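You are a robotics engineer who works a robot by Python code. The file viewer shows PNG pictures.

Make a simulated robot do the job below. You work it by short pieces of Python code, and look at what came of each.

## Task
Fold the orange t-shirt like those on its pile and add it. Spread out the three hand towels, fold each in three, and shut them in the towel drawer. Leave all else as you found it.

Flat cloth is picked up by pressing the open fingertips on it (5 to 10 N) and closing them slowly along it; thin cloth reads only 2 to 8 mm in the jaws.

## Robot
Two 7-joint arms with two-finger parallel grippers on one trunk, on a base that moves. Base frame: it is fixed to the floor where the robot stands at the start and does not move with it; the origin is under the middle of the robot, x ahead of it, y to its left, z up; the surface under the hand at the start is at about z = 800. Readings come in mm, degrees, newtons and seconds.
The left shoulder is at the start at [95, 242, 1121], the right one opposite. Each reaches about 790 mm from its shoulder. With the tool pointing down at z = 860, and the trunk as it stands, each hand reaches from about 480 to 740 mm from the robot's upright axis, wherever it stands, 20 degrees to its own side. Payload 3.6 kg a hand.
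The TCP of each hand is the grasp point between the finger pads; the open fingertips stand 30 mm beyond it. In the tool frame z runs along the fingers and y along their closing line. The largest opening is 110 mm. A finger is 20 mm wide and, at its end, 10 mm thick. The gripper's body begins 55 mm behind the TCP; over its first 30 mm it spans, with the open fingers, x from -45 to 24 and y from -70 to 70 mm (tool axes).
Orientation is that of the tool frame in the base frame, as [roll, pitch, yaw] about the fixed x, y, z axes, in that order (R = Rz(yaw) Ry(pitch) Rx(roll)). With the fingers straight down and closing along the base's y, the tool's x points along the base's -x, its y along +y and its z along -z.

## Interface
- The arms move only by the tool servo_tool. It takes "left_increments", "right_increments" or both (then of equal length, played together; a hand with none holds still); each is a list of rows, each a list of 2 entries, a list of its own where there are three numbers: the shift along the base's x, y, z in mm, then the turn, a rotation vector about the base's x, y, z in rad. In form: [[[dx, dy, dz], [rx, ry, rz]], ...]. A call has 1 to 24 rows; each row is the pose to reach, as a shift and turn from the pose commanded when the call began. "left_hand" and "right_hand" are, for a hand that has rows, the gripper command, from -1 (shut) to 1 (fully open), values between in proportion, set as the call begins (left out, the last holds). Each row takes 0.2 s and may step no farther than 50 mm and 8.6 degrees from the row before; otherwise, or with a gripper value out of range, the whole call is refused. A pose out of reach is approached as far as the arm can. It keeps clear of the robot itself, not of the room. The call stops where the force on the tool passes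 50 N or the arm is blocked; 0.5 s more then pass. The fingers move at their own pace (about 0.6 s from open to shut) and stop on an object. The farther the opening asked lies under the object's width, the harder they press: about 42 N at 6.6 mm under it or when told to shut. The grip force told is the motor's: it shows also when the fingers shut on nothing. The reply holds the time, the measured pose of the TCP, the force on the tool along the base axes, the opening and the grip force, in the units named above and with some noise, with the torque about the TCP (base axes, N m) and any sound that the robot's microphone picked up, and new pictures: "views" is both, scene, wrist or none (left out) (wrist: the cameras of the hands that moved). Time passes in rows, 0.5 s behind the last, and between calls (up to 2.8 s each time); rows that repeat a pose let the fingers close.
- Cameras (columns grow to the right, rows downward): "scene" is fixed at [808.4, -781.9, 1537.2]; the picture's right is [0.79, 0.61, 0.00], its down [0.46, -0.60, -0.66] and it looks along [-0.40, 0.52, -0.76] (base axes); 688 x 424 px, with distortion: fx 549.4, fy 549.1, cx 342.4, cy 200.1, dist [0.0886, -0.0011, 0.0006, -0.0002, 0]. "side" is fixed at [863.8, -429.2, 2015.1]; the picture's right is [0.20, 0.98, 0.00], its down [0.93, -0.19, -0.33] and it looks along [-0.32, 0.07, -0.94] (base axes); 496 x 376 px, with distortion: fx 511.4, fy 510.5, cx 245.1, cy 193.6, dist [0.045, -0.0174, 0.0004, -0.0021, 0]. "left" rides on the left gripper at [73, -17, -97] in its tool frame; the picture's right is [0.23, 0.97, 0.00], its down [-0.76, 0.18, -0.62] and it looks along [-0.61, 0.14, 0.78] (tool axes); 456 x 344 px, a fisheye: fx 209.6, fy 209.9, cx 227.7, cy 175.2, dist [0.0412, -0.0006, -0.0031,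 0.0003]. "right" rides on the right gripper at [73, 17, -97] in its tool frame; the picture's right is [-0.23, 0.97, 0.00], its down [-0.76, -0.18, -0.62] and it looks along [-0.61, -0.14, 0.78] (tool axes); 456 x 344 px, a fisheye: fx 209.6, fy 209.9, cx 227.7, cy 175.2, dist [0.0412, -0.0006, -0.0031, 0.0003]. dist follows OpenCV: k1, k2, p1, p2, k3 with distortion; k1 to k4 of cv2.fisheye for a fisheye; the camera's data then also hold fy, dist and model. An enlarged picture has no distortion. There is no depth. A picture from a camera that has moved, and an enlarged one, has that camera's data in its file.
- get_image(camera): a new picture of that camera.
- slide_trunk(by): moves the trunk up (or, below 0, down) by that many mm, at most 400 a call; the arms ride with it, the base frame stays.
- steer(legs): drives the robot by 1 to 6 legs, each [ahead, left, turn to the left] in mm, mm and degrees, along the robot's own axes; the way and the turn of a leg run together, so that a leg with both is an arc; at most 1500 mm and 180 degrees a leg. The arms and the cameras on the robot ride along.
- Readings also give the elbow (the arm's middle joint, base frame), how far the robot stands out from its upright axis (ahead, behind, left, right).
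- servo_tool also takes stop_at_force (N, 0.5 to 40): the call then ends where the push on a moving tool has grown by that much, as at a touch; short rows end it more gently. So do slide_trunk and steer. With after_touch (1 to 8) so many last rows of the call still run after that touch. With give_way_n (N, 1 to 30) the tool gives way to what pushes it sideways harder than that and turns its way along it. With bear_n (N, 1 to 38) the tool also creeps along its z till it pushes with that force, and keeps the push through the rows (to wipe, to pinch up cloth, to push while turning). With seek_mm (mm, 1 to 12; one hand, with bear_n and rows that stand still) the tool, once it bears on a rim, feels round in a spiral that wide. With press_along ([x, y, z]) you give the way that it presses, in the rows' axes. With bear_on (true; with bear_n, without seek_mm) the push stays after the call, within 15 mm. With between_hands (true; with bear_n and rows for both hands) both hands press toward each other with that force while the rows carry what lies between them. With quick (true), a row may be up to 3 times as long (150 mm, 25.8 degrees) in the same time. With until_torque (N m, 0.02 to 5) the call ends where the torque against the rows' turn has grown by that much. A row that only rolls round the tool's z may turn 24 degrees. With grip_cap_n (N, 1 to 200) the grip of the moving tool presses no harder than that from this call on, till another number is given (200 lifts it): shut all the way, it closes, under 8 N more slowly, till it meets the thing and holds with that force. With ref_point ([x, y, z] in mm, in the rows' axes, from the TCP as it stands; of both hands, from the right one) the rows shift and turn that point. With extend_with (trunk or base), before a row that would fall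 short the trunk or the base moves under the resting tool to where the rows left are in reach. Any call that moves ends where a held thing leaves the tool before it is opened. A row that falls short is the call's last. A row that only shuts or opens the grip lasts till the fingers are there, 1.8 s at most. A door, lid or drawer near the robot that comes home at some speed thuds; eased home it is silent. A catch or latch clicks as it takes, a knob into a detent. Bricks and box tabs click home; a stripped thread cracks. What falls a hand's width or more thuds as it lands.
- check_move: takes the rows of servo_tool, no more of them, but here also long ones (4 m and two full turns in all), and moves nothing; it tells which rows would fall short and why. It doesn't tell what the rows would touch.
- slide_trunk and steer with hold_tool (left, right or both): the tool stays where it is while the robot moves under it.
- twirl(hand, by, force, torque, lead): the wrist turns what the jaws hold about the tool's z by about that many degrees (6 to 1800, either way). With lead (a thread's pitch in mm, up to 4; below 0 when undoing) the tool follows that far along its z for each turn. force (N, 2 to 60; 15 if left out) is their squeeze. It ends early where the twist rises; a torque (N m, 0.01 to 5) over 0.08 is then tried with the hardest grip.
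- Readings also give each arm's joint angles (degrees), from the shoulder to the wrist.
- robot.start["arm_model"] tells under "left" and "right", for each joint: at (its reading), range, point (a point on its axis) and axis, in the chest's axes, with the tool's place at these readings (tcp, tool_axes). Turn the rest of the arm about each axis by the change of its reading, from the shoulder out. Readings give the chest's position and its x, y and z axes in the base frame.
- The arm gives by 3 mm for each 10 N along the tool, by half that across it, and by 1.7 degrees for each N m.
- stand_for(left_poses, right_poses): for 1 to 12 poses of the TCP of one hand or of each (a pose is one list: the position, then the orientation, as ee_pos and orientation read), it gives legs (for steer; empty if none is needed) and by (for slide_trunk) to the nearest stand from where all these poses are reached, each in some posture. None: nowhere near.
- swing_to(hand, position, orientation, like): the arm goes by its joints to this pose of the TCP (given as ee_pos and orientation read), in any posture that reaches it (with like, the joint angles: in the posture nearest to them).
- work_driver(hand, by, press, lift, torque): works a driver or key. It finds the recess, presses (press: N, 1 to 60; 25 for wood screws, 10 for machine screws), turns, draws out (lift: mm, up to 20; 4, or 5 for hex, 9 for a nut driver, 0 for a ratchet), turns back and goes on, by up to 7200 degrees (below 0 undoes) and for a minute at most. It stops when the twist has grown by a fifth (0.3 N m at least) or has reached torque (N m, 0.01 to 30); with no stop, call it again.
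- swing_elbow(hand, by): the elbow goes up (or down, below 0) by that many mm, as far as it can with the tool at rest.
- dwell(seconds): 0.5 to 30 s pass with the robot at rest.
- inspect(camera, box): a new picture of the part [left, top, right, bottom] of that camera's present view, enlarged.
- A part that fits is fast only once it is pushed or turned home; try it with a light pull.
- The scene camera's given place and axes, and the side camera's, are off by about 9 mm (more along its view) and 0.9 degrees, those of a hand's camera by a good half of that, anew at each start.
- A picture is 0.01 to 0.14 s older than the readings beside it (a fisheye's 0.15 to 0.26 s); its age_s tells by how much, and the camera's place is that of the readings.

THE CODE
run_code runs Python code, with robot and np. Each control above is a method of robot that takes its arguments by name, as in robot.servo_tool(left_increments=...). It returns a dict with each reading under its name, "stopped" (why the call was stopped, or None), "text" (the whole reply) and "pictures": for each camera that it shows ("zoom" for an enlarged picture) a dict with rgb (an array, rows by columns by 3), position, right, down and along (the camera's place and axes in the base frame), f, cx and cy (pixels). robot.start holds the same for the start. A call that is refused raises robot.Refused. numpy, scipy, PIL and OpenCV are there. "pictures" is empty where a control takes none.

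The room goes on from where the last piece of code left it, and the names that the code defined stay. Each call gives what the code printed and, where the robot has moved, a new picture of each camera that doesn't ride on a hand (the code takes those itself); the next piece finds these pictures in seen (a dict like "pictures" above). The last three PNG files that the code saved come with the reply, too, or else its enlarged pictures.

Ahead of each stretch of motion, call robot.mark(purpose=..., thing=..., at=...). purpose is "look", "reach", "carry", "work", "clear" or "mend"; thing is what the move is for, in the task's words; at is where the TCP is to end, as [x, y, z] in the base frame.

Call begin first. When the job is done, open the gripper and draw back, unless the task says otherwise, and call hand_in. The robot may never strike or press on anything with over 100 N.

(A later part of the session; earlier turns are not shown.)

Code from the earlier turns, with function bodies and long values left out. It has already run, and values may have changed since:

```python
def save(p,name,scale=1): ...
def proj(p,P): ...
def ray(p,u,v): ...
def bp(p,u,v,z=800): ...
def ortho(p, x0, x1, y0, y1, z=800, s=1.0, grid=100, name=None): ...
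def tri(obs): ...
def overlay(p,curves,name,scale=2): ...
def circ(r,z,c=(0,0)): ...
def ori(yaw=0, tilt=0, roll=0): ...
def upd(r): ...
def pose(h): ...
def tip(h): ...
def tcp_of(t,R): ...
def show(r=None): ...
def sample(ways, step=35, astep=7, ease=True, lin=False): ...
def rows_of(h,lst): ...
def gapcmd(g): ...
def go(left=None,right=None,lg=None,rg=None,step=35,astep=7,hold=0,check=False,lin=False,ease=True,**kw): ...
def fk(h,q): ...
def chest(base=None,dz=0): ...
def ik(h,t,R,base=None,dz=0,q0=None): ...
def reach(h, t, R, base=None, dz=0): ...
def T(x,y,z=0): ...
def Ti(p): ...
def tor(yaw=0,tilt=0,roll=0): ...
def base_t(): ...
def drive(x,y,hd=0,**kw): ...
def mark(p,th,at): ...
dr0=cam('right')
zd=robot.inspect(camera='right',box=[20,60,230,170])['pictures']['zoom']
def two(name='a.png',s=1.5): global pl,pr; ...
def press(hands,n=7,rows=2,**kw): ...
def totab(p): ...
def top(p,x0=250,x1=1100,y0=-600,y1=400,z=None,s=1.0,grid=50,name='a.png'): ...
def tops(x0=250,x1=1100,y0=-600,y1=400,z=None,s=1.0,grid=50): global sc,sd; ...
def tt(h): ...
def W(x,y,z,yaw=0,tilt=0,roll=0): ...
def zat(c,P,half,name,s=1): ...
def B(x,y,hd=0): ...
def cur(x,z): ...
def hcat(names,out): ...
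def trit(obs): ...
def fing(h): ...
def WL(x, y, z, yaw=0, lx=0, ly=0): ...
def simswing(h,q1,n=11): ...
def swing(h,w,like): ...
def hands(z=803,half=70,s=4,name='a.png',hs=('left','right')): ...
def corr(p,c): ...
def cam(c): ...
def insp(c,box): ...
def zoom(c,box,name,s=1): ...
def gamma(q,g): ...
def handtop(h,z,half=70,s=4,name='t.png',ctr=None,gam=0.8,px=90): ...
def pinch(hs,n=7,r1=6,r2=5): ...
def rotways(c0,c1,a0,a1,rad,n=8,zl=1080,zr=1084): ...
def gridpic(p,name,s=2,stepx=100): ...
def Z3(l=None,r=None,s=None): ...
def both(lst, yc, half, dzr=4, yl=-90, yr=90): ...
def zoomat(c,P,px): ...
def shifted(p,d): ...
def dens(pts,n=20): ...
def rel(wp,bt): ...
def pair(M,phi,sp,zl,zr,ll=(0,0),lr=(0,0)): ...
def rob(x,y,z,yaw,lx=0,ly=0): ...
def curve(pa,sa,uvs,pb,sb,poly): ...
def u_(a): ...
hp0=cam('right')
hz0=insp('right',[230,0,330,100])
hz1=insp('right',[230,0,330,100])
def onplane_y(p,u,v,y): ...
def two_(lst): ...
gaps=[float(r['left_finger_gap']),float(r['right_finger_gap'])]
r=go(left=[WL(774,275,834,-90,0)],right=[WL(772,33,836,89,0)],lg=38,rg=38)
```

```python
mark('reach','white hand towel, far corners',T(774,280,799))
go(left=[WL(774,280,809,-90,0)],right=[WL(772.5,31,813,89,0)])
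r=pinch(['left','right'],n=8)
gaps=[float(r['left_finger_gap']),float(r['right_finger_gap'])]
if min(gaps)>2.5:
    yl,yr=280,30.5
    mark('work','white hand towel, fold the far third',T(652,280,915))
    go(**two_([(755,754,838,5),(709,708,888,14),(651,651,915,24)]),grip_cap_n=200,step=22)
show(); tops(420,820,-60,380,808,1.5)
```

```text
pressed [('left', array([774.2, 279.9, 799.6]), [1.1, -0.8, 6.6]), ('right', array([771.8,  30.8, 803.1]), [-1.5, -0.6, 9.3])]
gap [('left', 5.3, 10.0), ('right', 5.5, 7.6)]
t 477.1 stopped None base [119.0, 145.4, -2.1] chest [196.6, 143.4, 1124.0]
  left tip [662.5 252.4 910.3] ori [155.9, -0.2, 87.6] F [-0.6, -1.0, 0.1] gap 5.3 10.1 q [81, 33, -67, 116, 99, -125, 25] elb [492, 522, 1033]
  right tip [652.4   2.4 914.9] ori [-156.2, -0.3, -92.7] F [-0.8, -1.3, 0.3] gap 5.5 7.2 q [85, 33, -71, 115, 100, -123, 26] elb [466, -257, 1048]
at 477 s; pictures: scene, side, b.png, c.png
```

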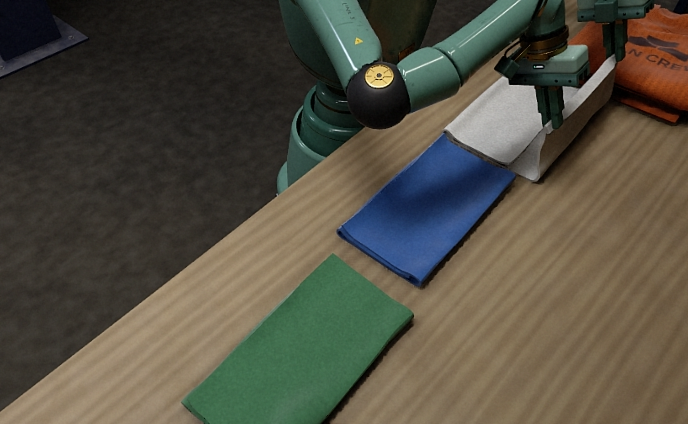

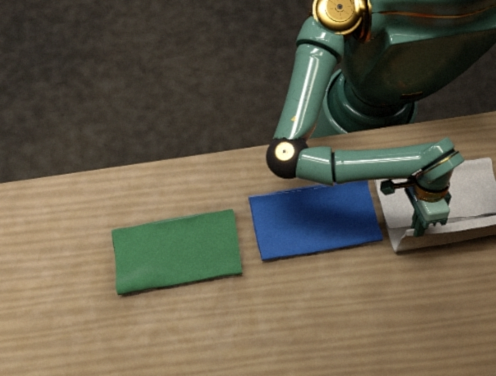

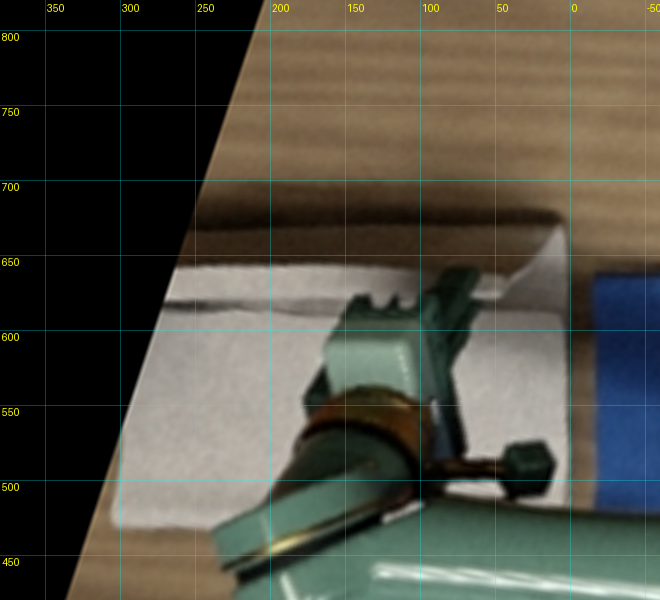

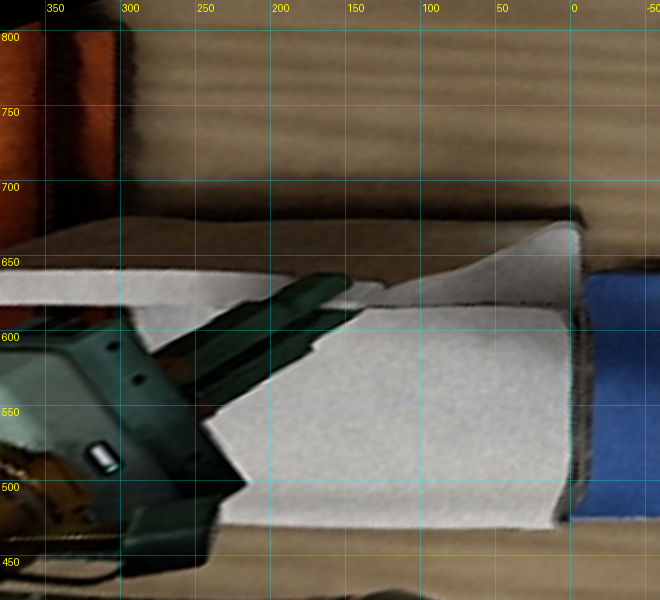

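```python
yl,yr=280,30
mark('work','white hand towel, fold the far third',T(507,280,822))
go(**two_([(589,589,900,22),(538,538,862,14),(507,507,824,0)]),step=22)
mark('work','white hand towel, let go and stroke the hem flat',T(448,280,856))
go(**two_([(507,507,824,0)]),lg=56,rg=56,hold=2)
go(**two_([(503,503,819,0),(478,478,819,0),(450,450,827,0),(449,449,858,0)]),step=14,lin=True)
show(); two('a.png'); tops(420,820,-60,380,812,1.5)
```

```text
t 483.6 stopped None base [119.0, 145.4, -2.1] chest [196.3, 143.3, 1124.1]
  left tip [459.9 260.5 858.2] ori [180.0, -0.1, 87.5] F [-0.4, -0.5, 0.3] gap 55.9 0.2 q [82, 38, -80, 138, 121, -125, 51] elb [480, 546, 1034]
  right tip [449.4  10.4 861.5] ori [179.8, 0.2, -92.2] F [-0.7, -0.5, 0.2] gap 56.4 0.1 q [85, 38, -82, 138, 121, -121, 50] elb [452, -277, 1047]
at 484 s; pictures: scene, side, a.png, b.png, c.png
```

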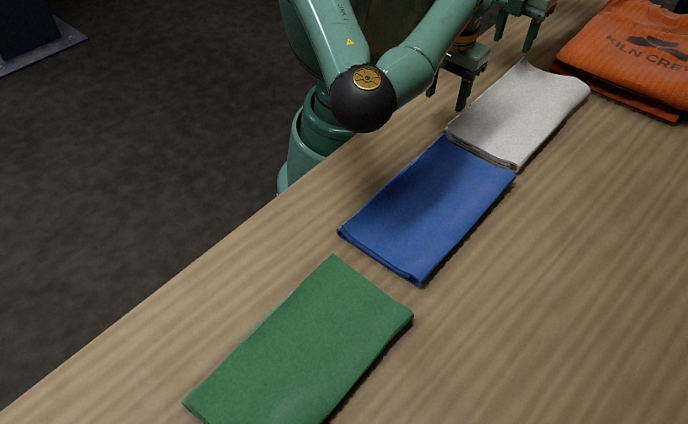

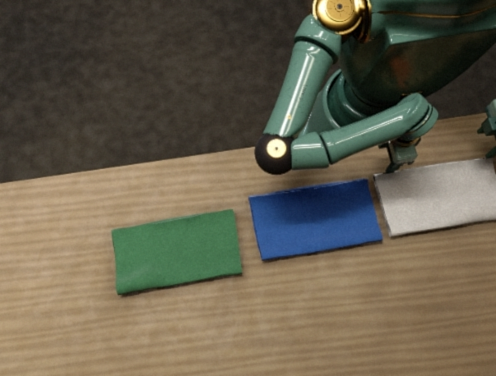

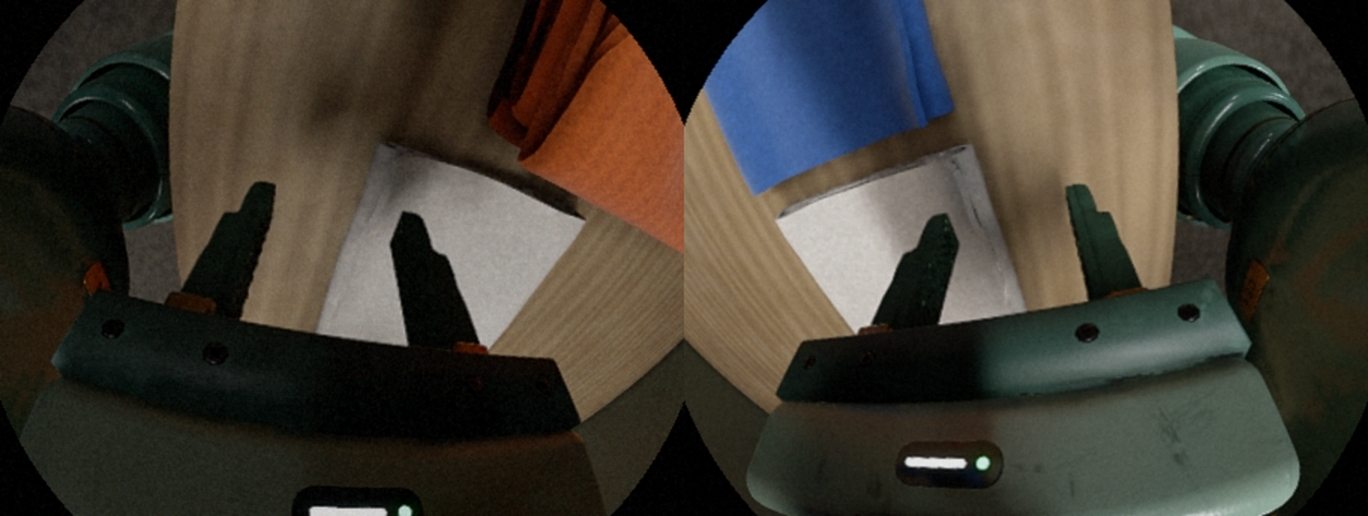

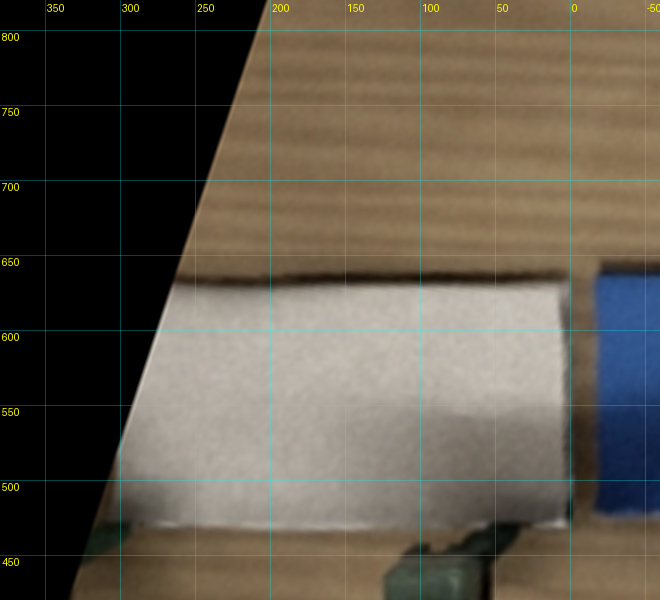

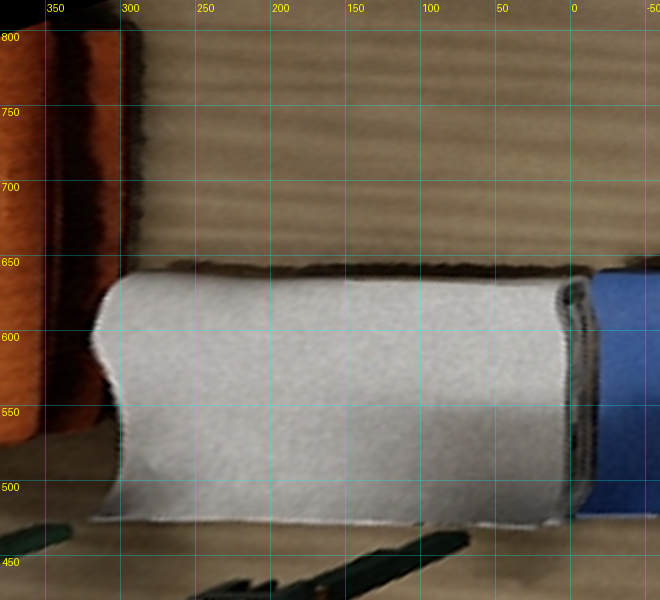

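```python
print(trit([(hz0,298/1.5,556/1.5),(hz1,318/1.5,556/1.5)]))
for z in (680,700,720,740):
    print(z,Ti(bp(hz0,298/1.5,556/1.5,z)).round(),Ti(bp(hz1,318/1.5,556/1.5,z)).round())
for n,p in (('dr0',dr0),('zd',zd)):
    print(n,p['rgb'].shape,Ti(p['position']).round())
save(gamma(dr0,0.6),'a.png',2); save(gamma(zd,0.6),'b.png',2); save(gamma(hp0,0.7),'c.png',2)
```

```text
(array([ 266.5, -599.1,  556.6]), [0.7, 0.7])
680 [ 295. -629.  680.] [ 295. -632.  680.]
700 [ 299. -634.  700.] [ 299. -637.  700.]
720 [ 303. -639.  720.] [ 304. -642.  720.]
740 [ 308. -644.  740.] [ 309. -647.  740.]
dr0 (344, 456, 3) [ 204. -514. 1011.]
zd (456, 456, 3) [ 204. -514. 1011.]
at 484 s; pictures: a.png, b.png, c.png
```

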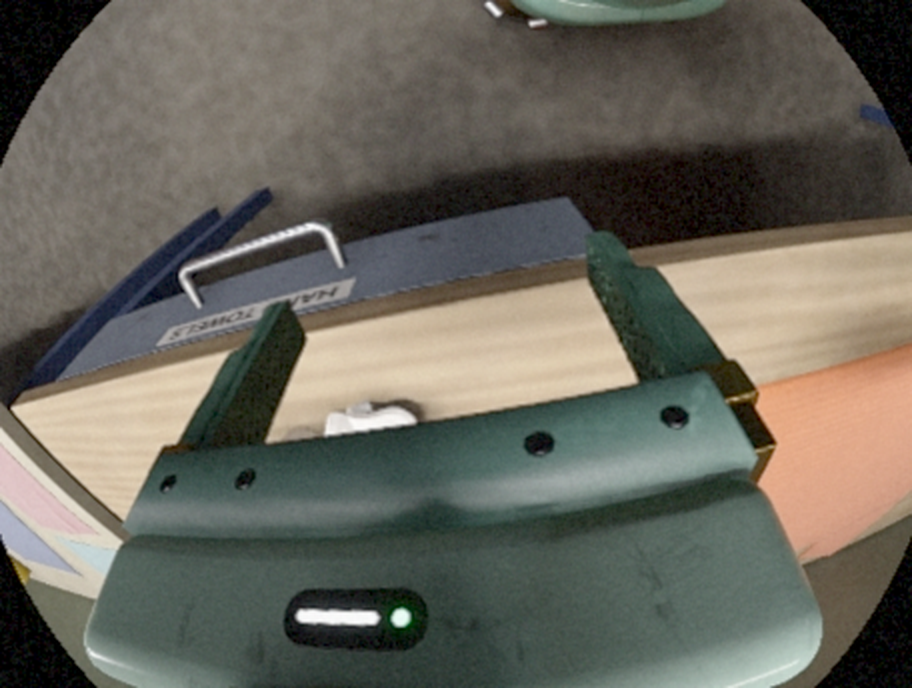

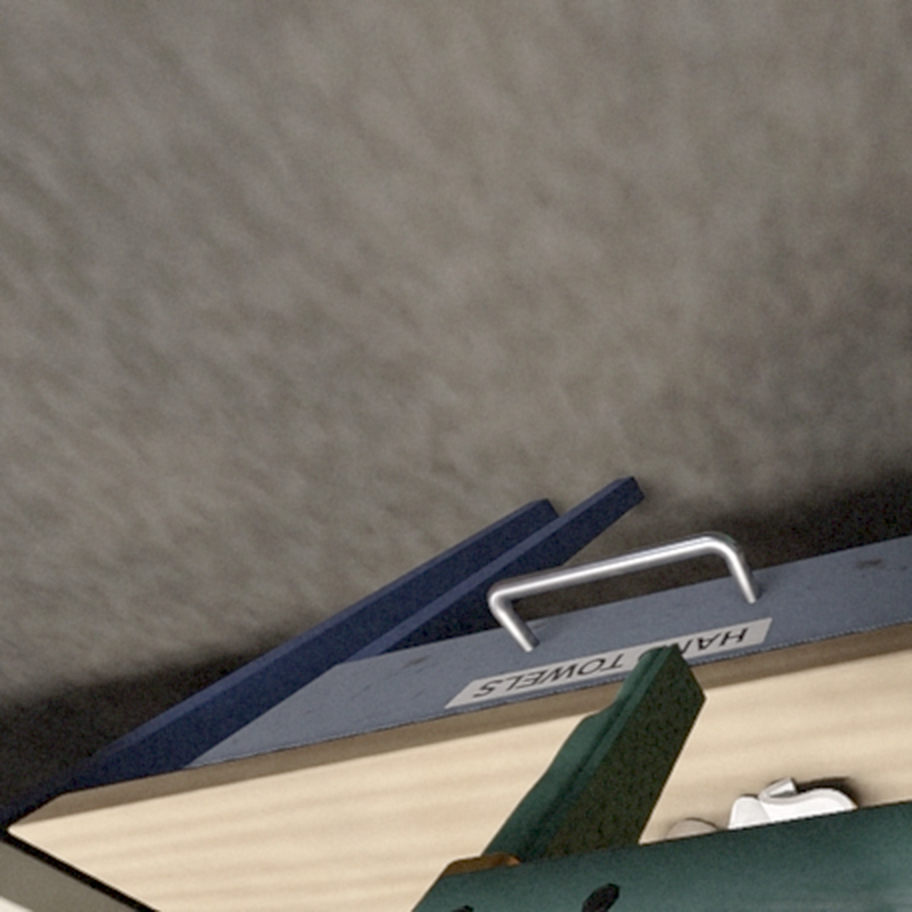

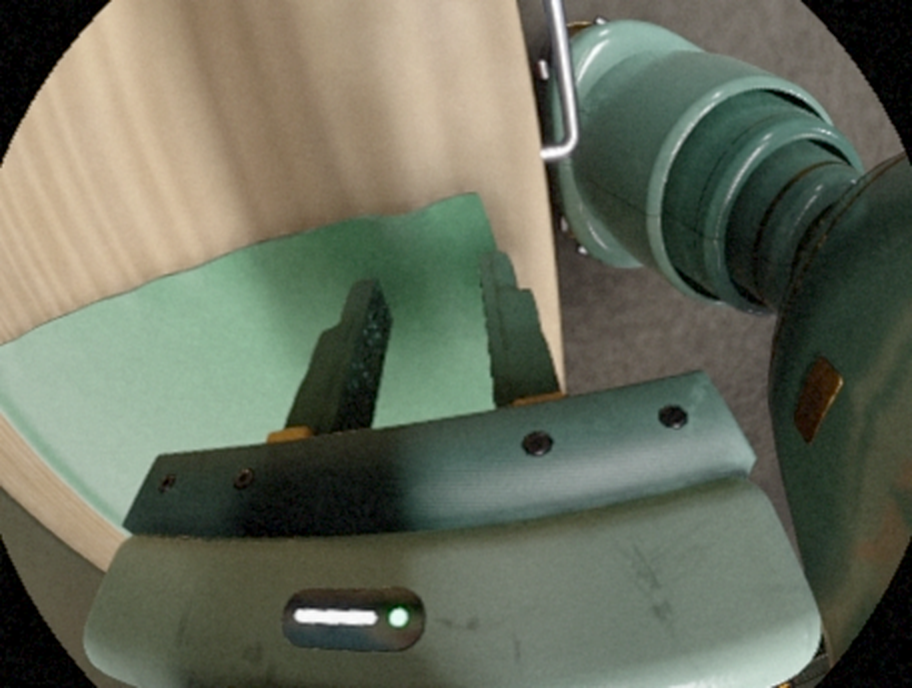

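```python
hb=trit([(zd,722/2,543/2),(hz0,298/1.5,556/1.5),(hz1,318/1.5,556/1.5)]); print('left bend',hb)
def onx(p,u,v,x):
    a=Ti(bp(p,u,v,600)); b=Ti(bp(p,u,v,700)); t=(x-a[0])/(b[0]-a[0]); return a+t*(b-a)
print('right bend',Ti(bp(zd,497/2,597/2,hb[0][2])).round())
fl=Ti(bp(zd,752/2,600/2,hb[0][2])); fr=Ti(bp(zd,531/2,648/2,hb[0][2])); print('feet',fl.round(),fr.round())
xf=(fl[0]+fr[0])/2
for n,(p,u,v) in dict(bl=(dr0,568/2,198/2),tl=(dr0,592/2,243/2),br=(zd,335/2,663/2),tr=(zd,188/2,767/2),label=(zd,770/2,618/2)).items(): print(n,onx(p,u,v,xf).round())
print('table edge low',onx(zd,600/2,688/2,335).round(), 'edge top',onx(zd,560/2,720/2,335).round())
```

```text
left bend (array([ 299.4, -639.5,  709.6]), [5.1, 3.6, 2.3])
right bend [ 296. -790.  710.]
feet [ 332. -640.  710.] [ 332. -793.  710.]
bl [ 332. -446.  666.]
tl [ 332. -451.  759.]
br [  332. -1000.   656.]
tr [ 332. -993.  773.]
label [ 332. -622.  740.]
table edge low [ 335. -714.  774.] edge top [ 335. -724.  798.]
at 484 s; pictures: none, as the robot has not moved
```

```python
bt=(-300,-505,0)
pre=[WL(170,-690,790,90,45),WL(235,-716,738,90,66)]
pull=[WL(309,-716,705,90,66),WL(200,-716,705,90,66),WL(70,-716,705,90,66)]
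r=go(right=[rel(w,bt) for w in pre+pull],check=True,step=60,astep=10)
mark('reach','towel drawer, handle',pre[-1][0])
drive(*bt)
r=go(right=pre,check=True)
if 'every row' in r['text']:
    go(right=pre,rg=42)
show(); two('a.png')
```

```text
13 rows: every row is in reach
drive -> [-302.7 -502.6   -1.2] None
11 rows: every row is in reach
t 491.4 stopped None base [-323.9, -489.0, -3.6] chest [-246.3, -496.5, 1124.0]
  left tip [  19.  -384.2  858.1] ori [-180.0, -0.1, 86.4] F [-0.3, -0.5, 0.2] gap 55.9 0.0 q [82, 38, -80, 138, 121, -125, 51] elb [44, -100, 1034]
  right tip [ 203.8 -725.1  738.4] ori [-114.1, 0.0, -92.6] F [-1.6, -3.0, 0.5] gap 42.3 0.1 q [53, 48, -92, 113, -6, -80, 35] elb [-103, -959, 945]
at 491 s; pictures: scene, side, a.png
```

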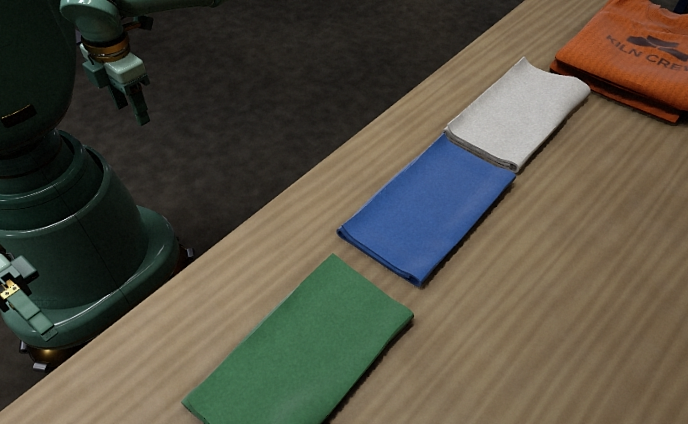

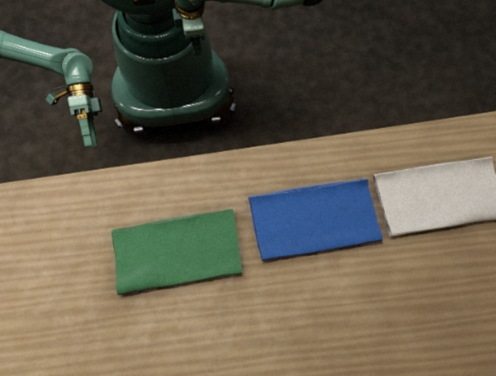

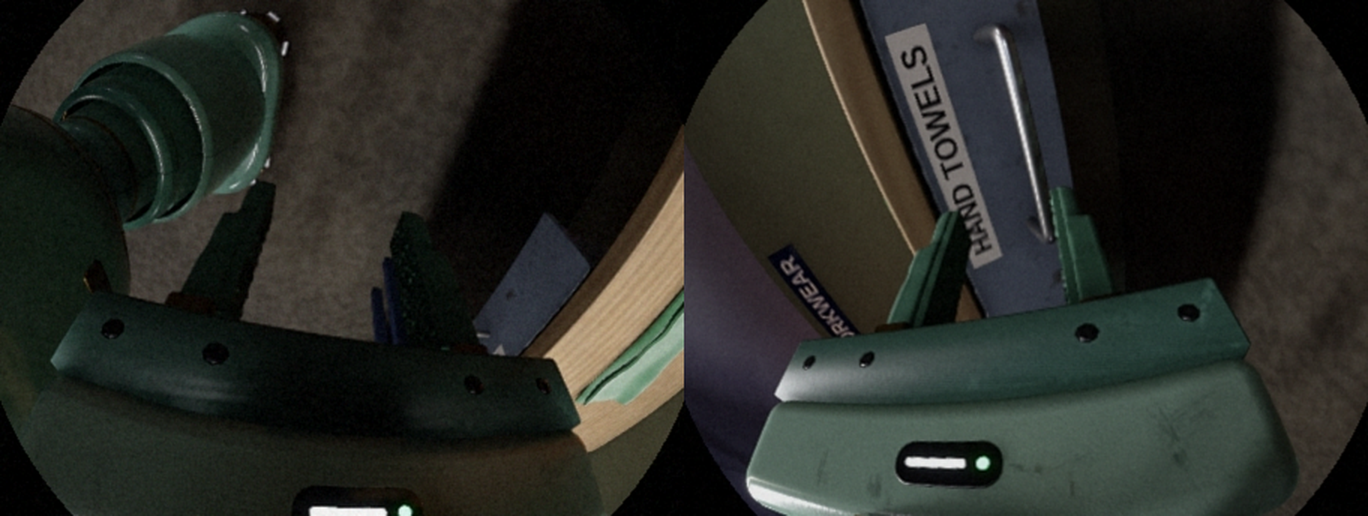

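```python
zh=insp('right',[175,5,275,175]); save(gamma(zh,0.6),'a.png',2.2)
print(Ti(zh['position']).round())
for P_ in [(298,-640,710),(298,-790,710),(333,-640,710),(333,-793,710)]: print((proj(zh,T(*P_))*2.2).round())
```

```text
[ 110. -787.  769.]
[558. 982.]
[369. 251.]
[504. 923.]
[311. 251.]
at 491 s; pictures: a.png
```

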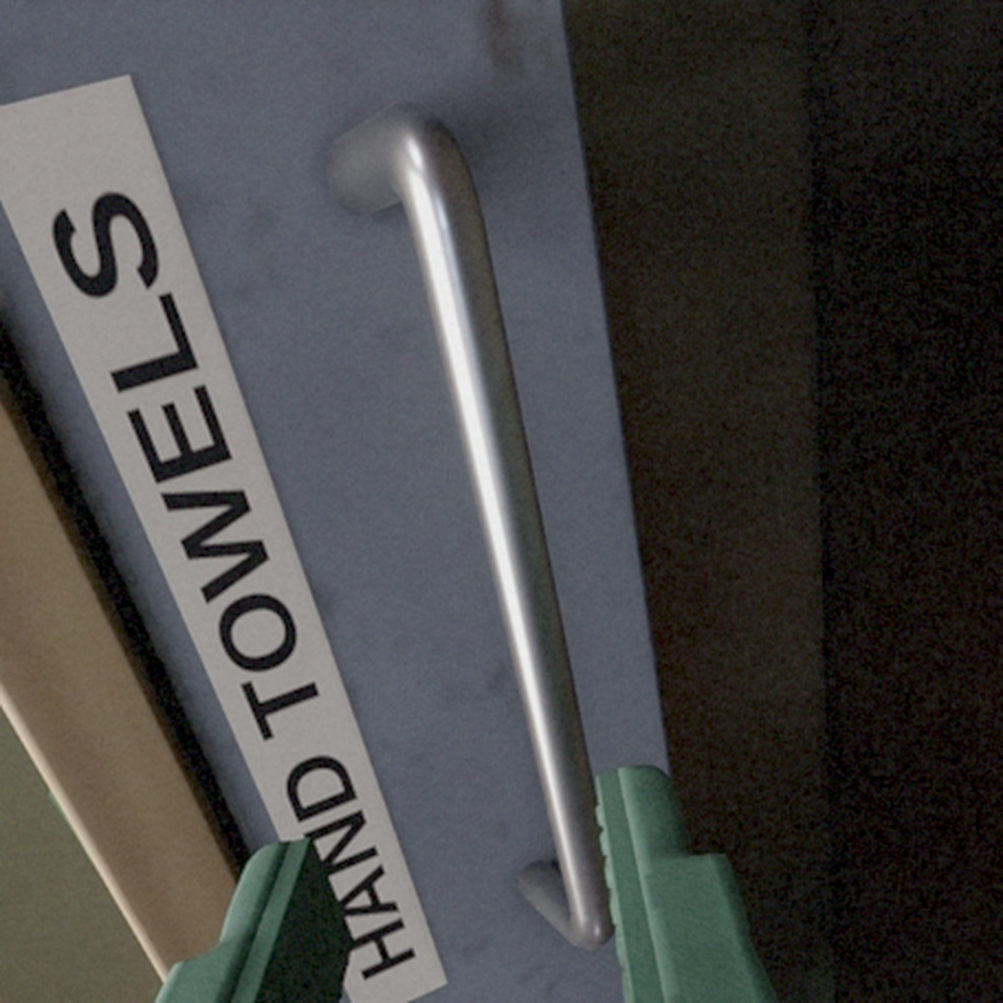

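```python
print('L bend',trit([(zh,590/2.2,925/2.2),(zd,722/2,543/2),(hz0,298/1.5,556/1.5)]))
print('L bend2',trit([(zh,590/2.2,925/2.2),(hz0,298/1.5,556/1.5)]),trit([(zh,590/2.2,925/2.2),(zd,722/2,543/2)]))
print('R bend',trit([(zh,425/2.2,152/2.2),(zd,499/2,597/2)]))
print('L foot',trit([(zh,540/2.2,882/2.2),(zd,752/2,600/2)]),'R foot',trit([(zh,365/2.2,172/2.2),(zd,531/2,648/2)]))
print('label',trit([(zh,445/2.2,985/2.2),(zd,770/2,618/2)]),trit([(zh,130/2.2,75/2.2),(zd,474/2,682/2)]))
for n,uv in dict(bot=(620,420),top=(100,560),tab_lo=(100,610),tab_hi=(60,790)).items(): print(n,[onx(zh,uv[0]/2.2,uv[1]/2.2,x).round() for x in (335,345)])
```

```text
L bend (array([ 300.2, -643.3,  699.6]), [6.8, 4.0, 9.1])
L bend2 (array([ 302.5, -640.2,  697.5]), [7.4, 7.4]) (array([ 300.2, -649.2,  696.6]), [1.1, 1.1])
R bend (array([ 299.8, -800.1,  696.7]), [0.3, 0.3])
L foot (array([ 337.7, -645.4,  695.9]), [0.8, 0.8]) R foot (array([ 336.8, -803.2,  696.2]), [1.8, 1.8])
label (array([ 336.7, -626.1,  731. ]), [0.4, 0.4]) (array([ 336.1, -822.2,  731.5]), [1.2, 1.2])
bot [array([ 335., -750.,  651.]), array([ 345., -748.,  646.])]
top [array([ 335., -756.,  769.]), array([ 345., -755.,  769.])]
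tab_lo [array([ 335., -748.,  773.]), array([ 345., -746.,  773.])]
tab_hi [array([ 335., -717.,  797.]), array([ 345., -714.,  798.])]
at 491 s; pictures: none, as the robot has not moved
```

```python
mark('reach','towel drawer, handle',T(315,-724,690))
r=go(right=[WL(268,-724,711,90,66),WL(315,-724,690,90,66)],step=16,stop_at_force=8)
show()
r=go(right=[WL(315,-724,690,90,66)],rg=0,hold=4,grip_cap_n=200)
show(); save(gamma(insp('right',[150,60,330,200]),0.6),'a.png',1.6)
```

```text
t 495.7 stopped None base [-323.8, -489.0, -3.6] chest [-246.5, -496.4, 1124.8]
  left tip [  18.9 -384.2  858. ] ori [-180.0, -0.1, 86.4] F [-0.5, -0.2, 0.1] gap 55.9 0.1 q [82, 38, -80, 138, 121, -125, 51] elb [44, -100, 1034]
  right tip [ 284.2 -736.8  689.4] ori [-114.0, 0.2, -92.2] F [-1.8, -2.3, 0.3] gap 42.3 0.0 q [59, 38, -94, 88, -11, -63, 38] elb [-64, -921, 939]
t 496.8 stopped None base [-323.9, -489.0, -3.6] chest [-246.1, -496.8, 1124.7]
  left tip [  19.5 -384.5  858. ] ori [-179.9, -0.1, 86.4] F [-0.7, -0.7, 0.5] gap 55.9 0.0 q [82, 38, -80, 138, 121, -125, 51] elb [44, -100, 1034]
  right tip [ 282.8 -737.   687.2] ori [-114.2, 0.1, -92.6] F [-4.0, -2.8, -5.1] gap 11.7 42.4 q [58, 38, -94, 88, -11, -63, 38] elb [-65, -920, 937]
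at 497 s; pictures: scene, side, a.png
```

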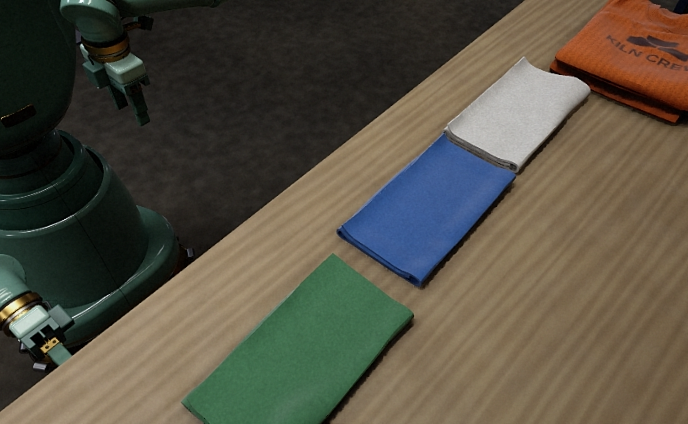

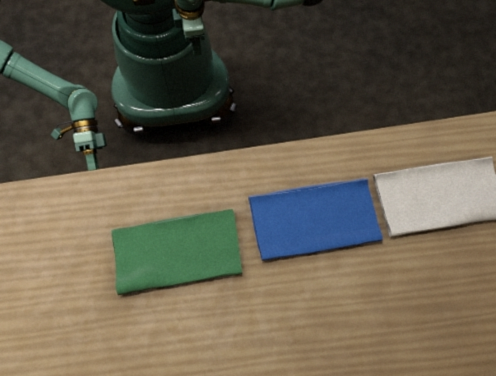

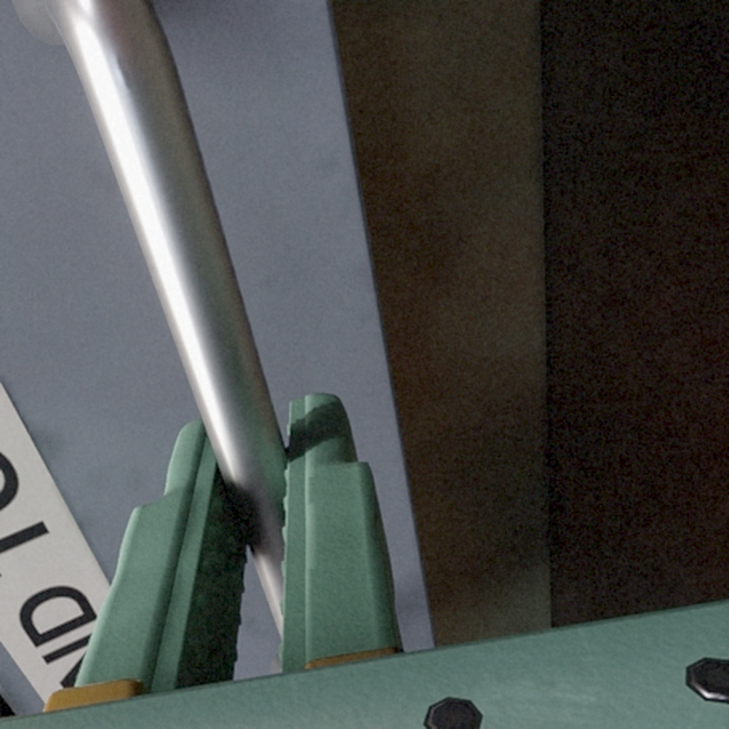

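```python
mark('work','towel drawer, pull open',T(65,-724,687))
r=go(right=[WL(190,-724,687.5,90,66),WL(62,-724,687.5,90,66)],step=16,lin=True,give_way_n=8)
show(); print(r['text'][-400:]); two('a.png')
```

```text
t 500.6 stopped None base [-323.9, -489.0, -3.6] chest [-246.1, -496.4, 1124.8]
  left tip [  19.5 -384.2  857.6] ori [-179.9, -0.1, 86.4] F [-0.4, -0.5, 0.3] gap 55.9 0.0 q [81, 38, -80, 138, 121, -125, 51] elb [44, -100, 1034]
  right tip [  35.1 -723.7  686. ] ori [-112.0, -0.5, -92.8] F [2.6, 1.8, -4.0] gap 11.7 41.6 q [26, 51, -93, 118, -30, -94, 48] elb [-204, -965, 907]
8, -92.9, 117.8, -30.0, -94.0, 47.9]
right_elbow: [-204.1, -965.1, 906.9]
right joints allow a turn about the tool's z of: [270.0, -270.0]
trunk travel left (down, up): [-237.0, 526.0]
robot x, y, heading: [-323.9, -489.0, -3.6]
stands out: [410.0, 320.0, 480.0, 530.0]
chest position: [-246.1, -496.4, 1124.8]
chest axes: [[0.976, -0.0582, -0.2097], [0.0595, 0.9982, 0.0], [0.2094, -0.0125, 0.9778]]
at 501 s; pictures: scene, side, a.png
```

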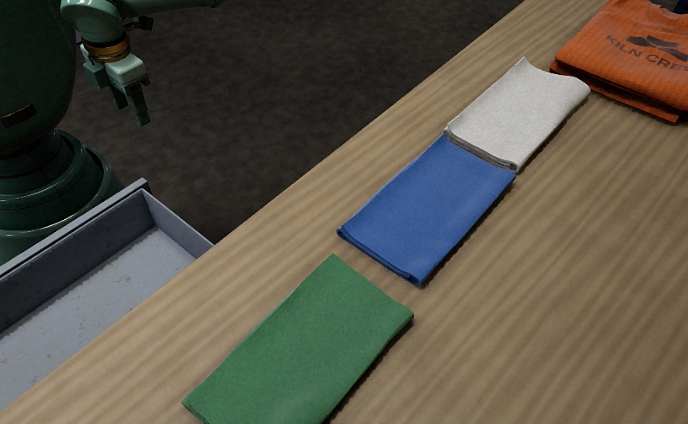

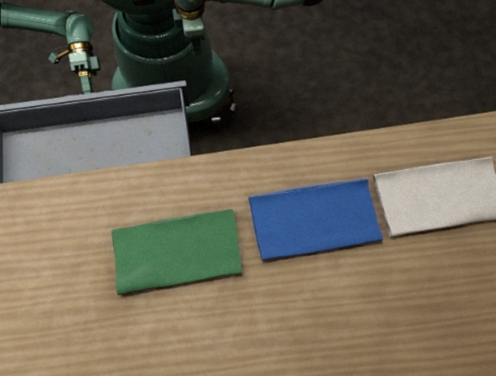

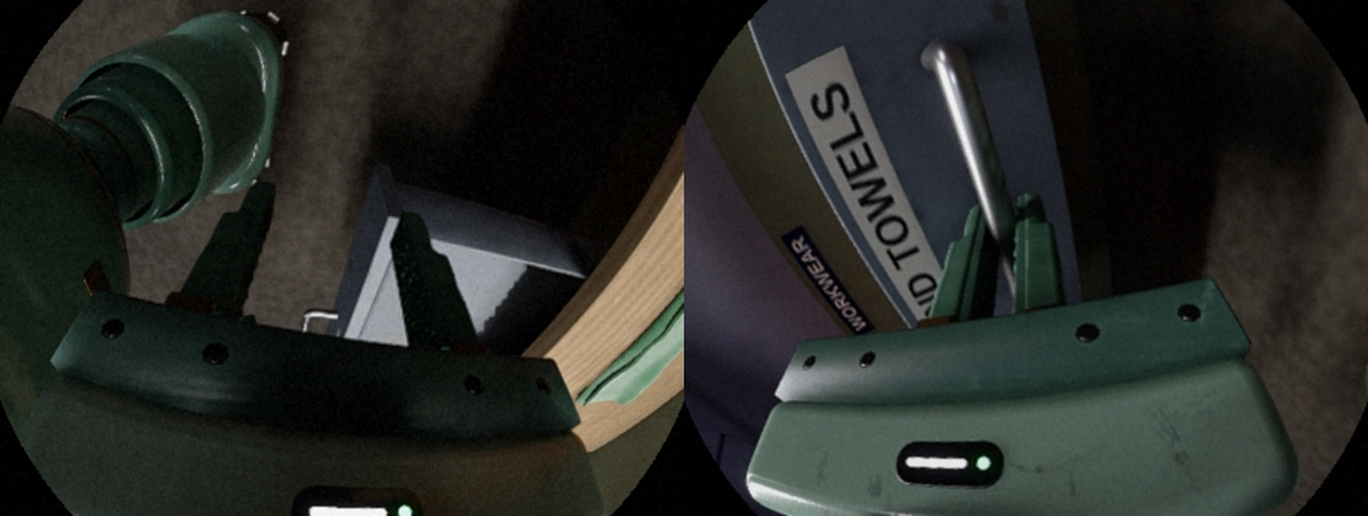

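```python
zc=insp('scene',[0,165,230,400]); save(gamma(zc,0.6),'a.png',1.6)
zs=insp('side',[0,60,210,200]); save(gamma(zs,0.6),'b.png',2.2)
zl=insp('left',[215,95,400,235]); save(gamma(zl,0.55),'c.png',2)
```

```text
at 501 s; pictures: a.png, b.png, c.png
```

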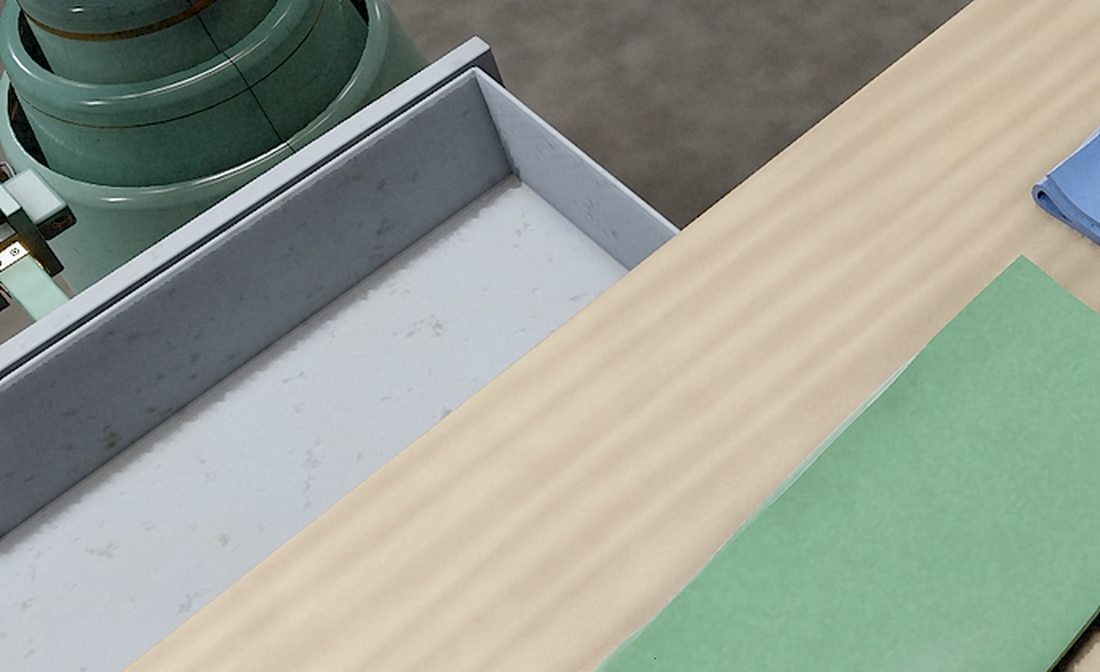

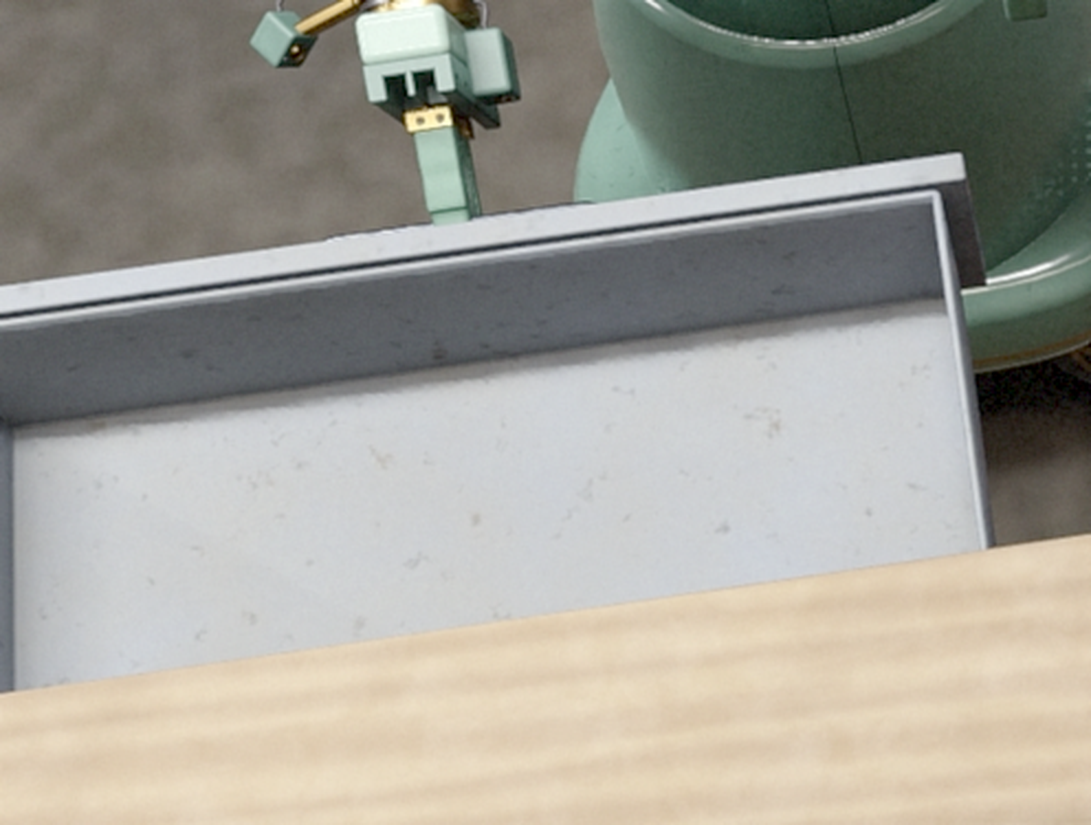

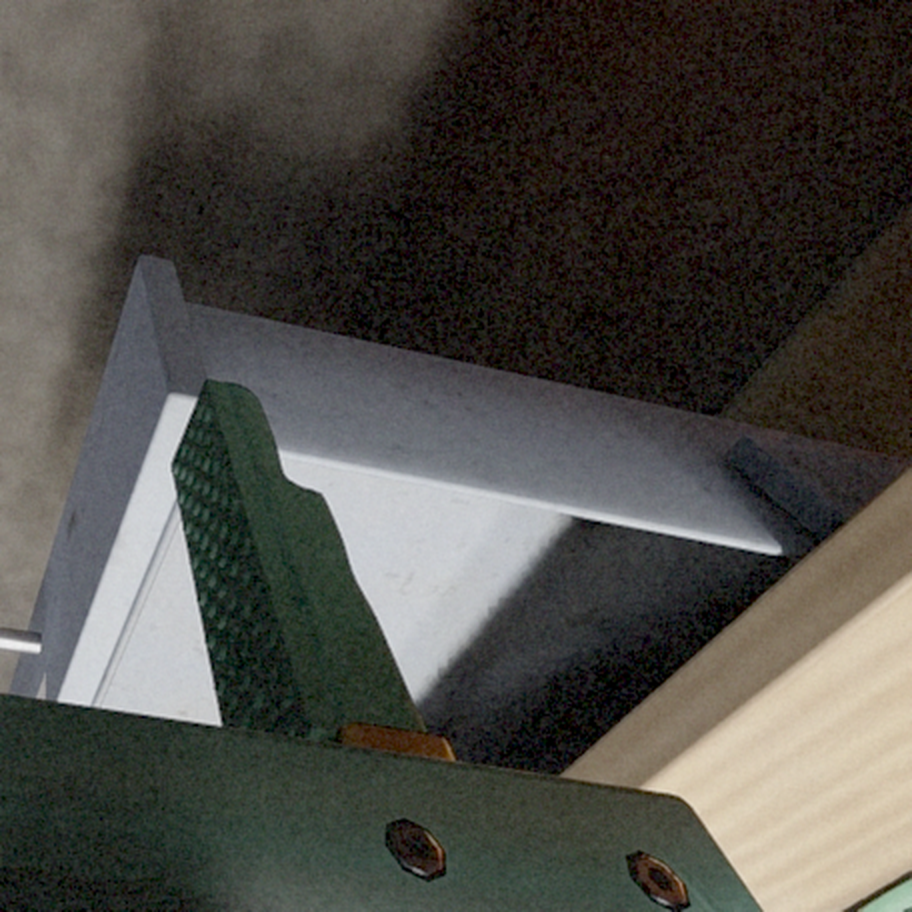

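```python
print('front top outer',trit([(zc,477/1.6,37/1.6),(zs,961/2.2,153/2.2),(zl,169/2,393/2)]))
rim=trit([(zc,474/1.6,70/1.6),(zs,932/2.2,197/2.2)]); print('rim inner corner',rim)
print('floor speck',trit([(zc,432/1.6,326/1.6),(zs,772/2.2,422/2.2)]))
print('floor corner',onx(zc,516/1.6,174/1.6,rim[0][0]).round(), 'right',onx(zs,10/2.2,422/2.2,rim[0][0]).round())
print('front bottom',onx(zl,140/2,256/2,89).round())
```

```text
front top outer (array([  87.6, -432.9,  761.2]), [6.6, 5.8, 3.4])
rim inner corner (array([ 122.6, -455.5,  777. ]), [5.4, 5.4])
floor speck (array([ 180.3, -566.2,  665.6]), [7.1, 7.1])
floor corner [ 123. -460.  677.] right [ 123. -976.  671.]
front bottom [  89. -429.  641.]
at 501 s; pictures: none, as the robot has not moved
```

```python
bt=(-105,-508,0)
ycg=-507.5; TL=4.5
def ends(x,z,yc,half,lx,tl=TL,dzr=4):
    return WL(x,yc+half,z,0,lx,-tl),WL(x,yc-half,z+dzr,0,lx,tl)
hl,hr=ends(576,850,ycg,124,12)
R=[WL(36,-724,700,90,66),WL(60,-715,810,85,48),WL(200,-675,885,45,25),rel(hr,bt)]
L=[WL(40,-383,860,-88,0),WL(90,-383,870,-70,3),WL(220,-382,875,-35,8),rel(hl,bt)]
r=go(left=L,right=R,check=True,step=40)
if 'every row' in r['text']:
    mark('clear','towel drawer, handle',R[0][0])
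    t=tt('right'); go(right=[WL(t[0],t[1],t[2],90,67)],rg=44,hold=2)
    mark('reach','green hand towel, both ends',hl[0])
    go(left=L,right=R,step=40,lg=60,rg=60)
    drive(*bt)
    show(); hands(810,half=100,s=3)
```

```text
19 rows: right hand would fall short: row 4, 5, 6, 7, 8, 9, 10, 11, 12, 13, 14 (row 4: joint 4 at its end (1 is at the shoulder); short by 29.0 mm and 4.0 degrees; another posture of the arm reaches the last pose; with extend_with the robot looks for a place from which the rows are in reach)
at 501 s; pictures: scene, side
```

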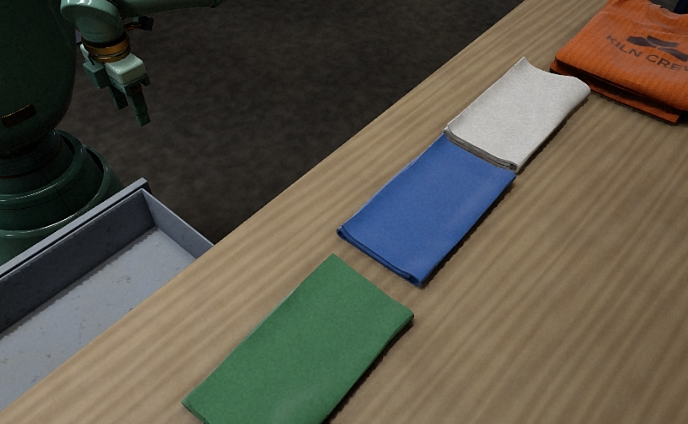

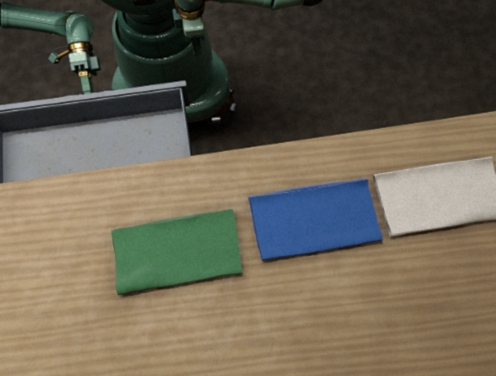

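```python
R=[WL(36,-724,700,90,64),WL(36,-722,722,90,25),WL(48,-712,800,80,0),WL(200,-675,865,42,5),rel(hr,bt)]
L=[WL(38,-383,858,-90,0),WL(45,-383,858,-85,0),WL(90,-383,862,-68,2),WL(220,-382,865,-35,7),rel(hl,bt)]
r=go(left=L,right=R,check=True,step=45,astep=8)
if 'every row' in r['text']:
    mark('clear','towel drawer, handle',R[0][0])
    t=tt('right'); go(right=[WL(t[0],t[1],t[2],90,67)],rg=44,hold=2)
    mark('reach','green hand towel, both ends',hl[0])
    go(left=L,right=R,step=45,astep=8,lg=60,rg=44)
    show()
```

```text
21 rows: every row is in reach
t 506.9 stopped None base [-323.9, -489.0, -3.6] chest [-246.4, -496.5, 1125.3]
  left tip [ 363.3 -407.8  849.5] ori [-175.7, 12.0, 176.3] F [-0.8, -0.4, 0.2] gap 59.8 0.0 q [86, 16, -69, 59, 96, -100, 70] elb [88, -213, 1048]
  right tip [ 348.  -655.9  854.8] ori [175.2, 12.4, 176.1] F [-1.0, -1.2, 0.5] gap 43.7 0.0 q [85, 16, -66, 60, 94, -102, 71] elb [51, -817, 1043]
at 507 s; pictures: scene, side
```

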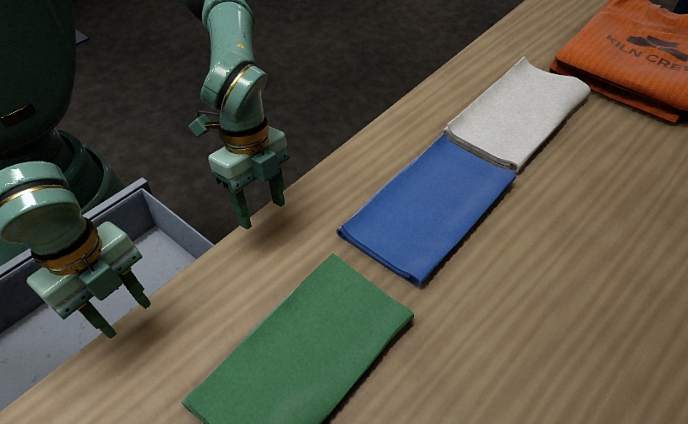

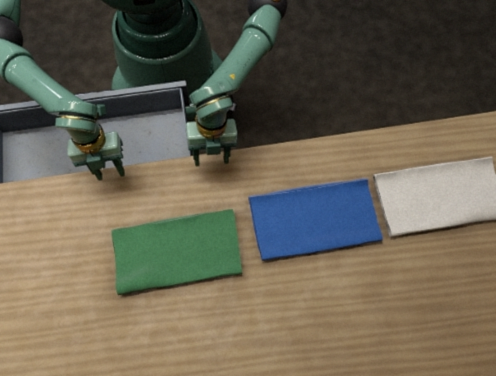

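```python
mark('reach','green hand towel, both ends',hl[0])
drive(-112,-508,0)
hl,hr=ends(578,838,ycg,124,12)
go(left=[hl],right=[hr],lg=60,rg=60)
show(); hands(808,half=100,s=3); two('b.png')
```

```text
drive -> [-1.097e+02 -5.110e+02 -2.000e-01] None
t 511.5 stopped None base [-131.6, -505.8, -2.8] chest [-59.1, -509.6, 1125.3]
  left tip [ 560.7 -407.6  838.1] ori [-175.7, 12.0, 177.4] F [-0.4, -0.3, 0.7] gap 59.8 0.0 q [86, 15, -69, 54, 94, -98, 66] elb [273, -231, 1045]
  right tip [ 549.4 -655.8  842.6] ori [175.6, 12.0, 177.4] F [-0.9, -0.4, 0.7] gap 59.8 0.1 q [85, 12, -66, 52, 92, -100, 66] elb [247, -805, 1043]
at 511 s; pictures: scene, side, a.png, b.png
```

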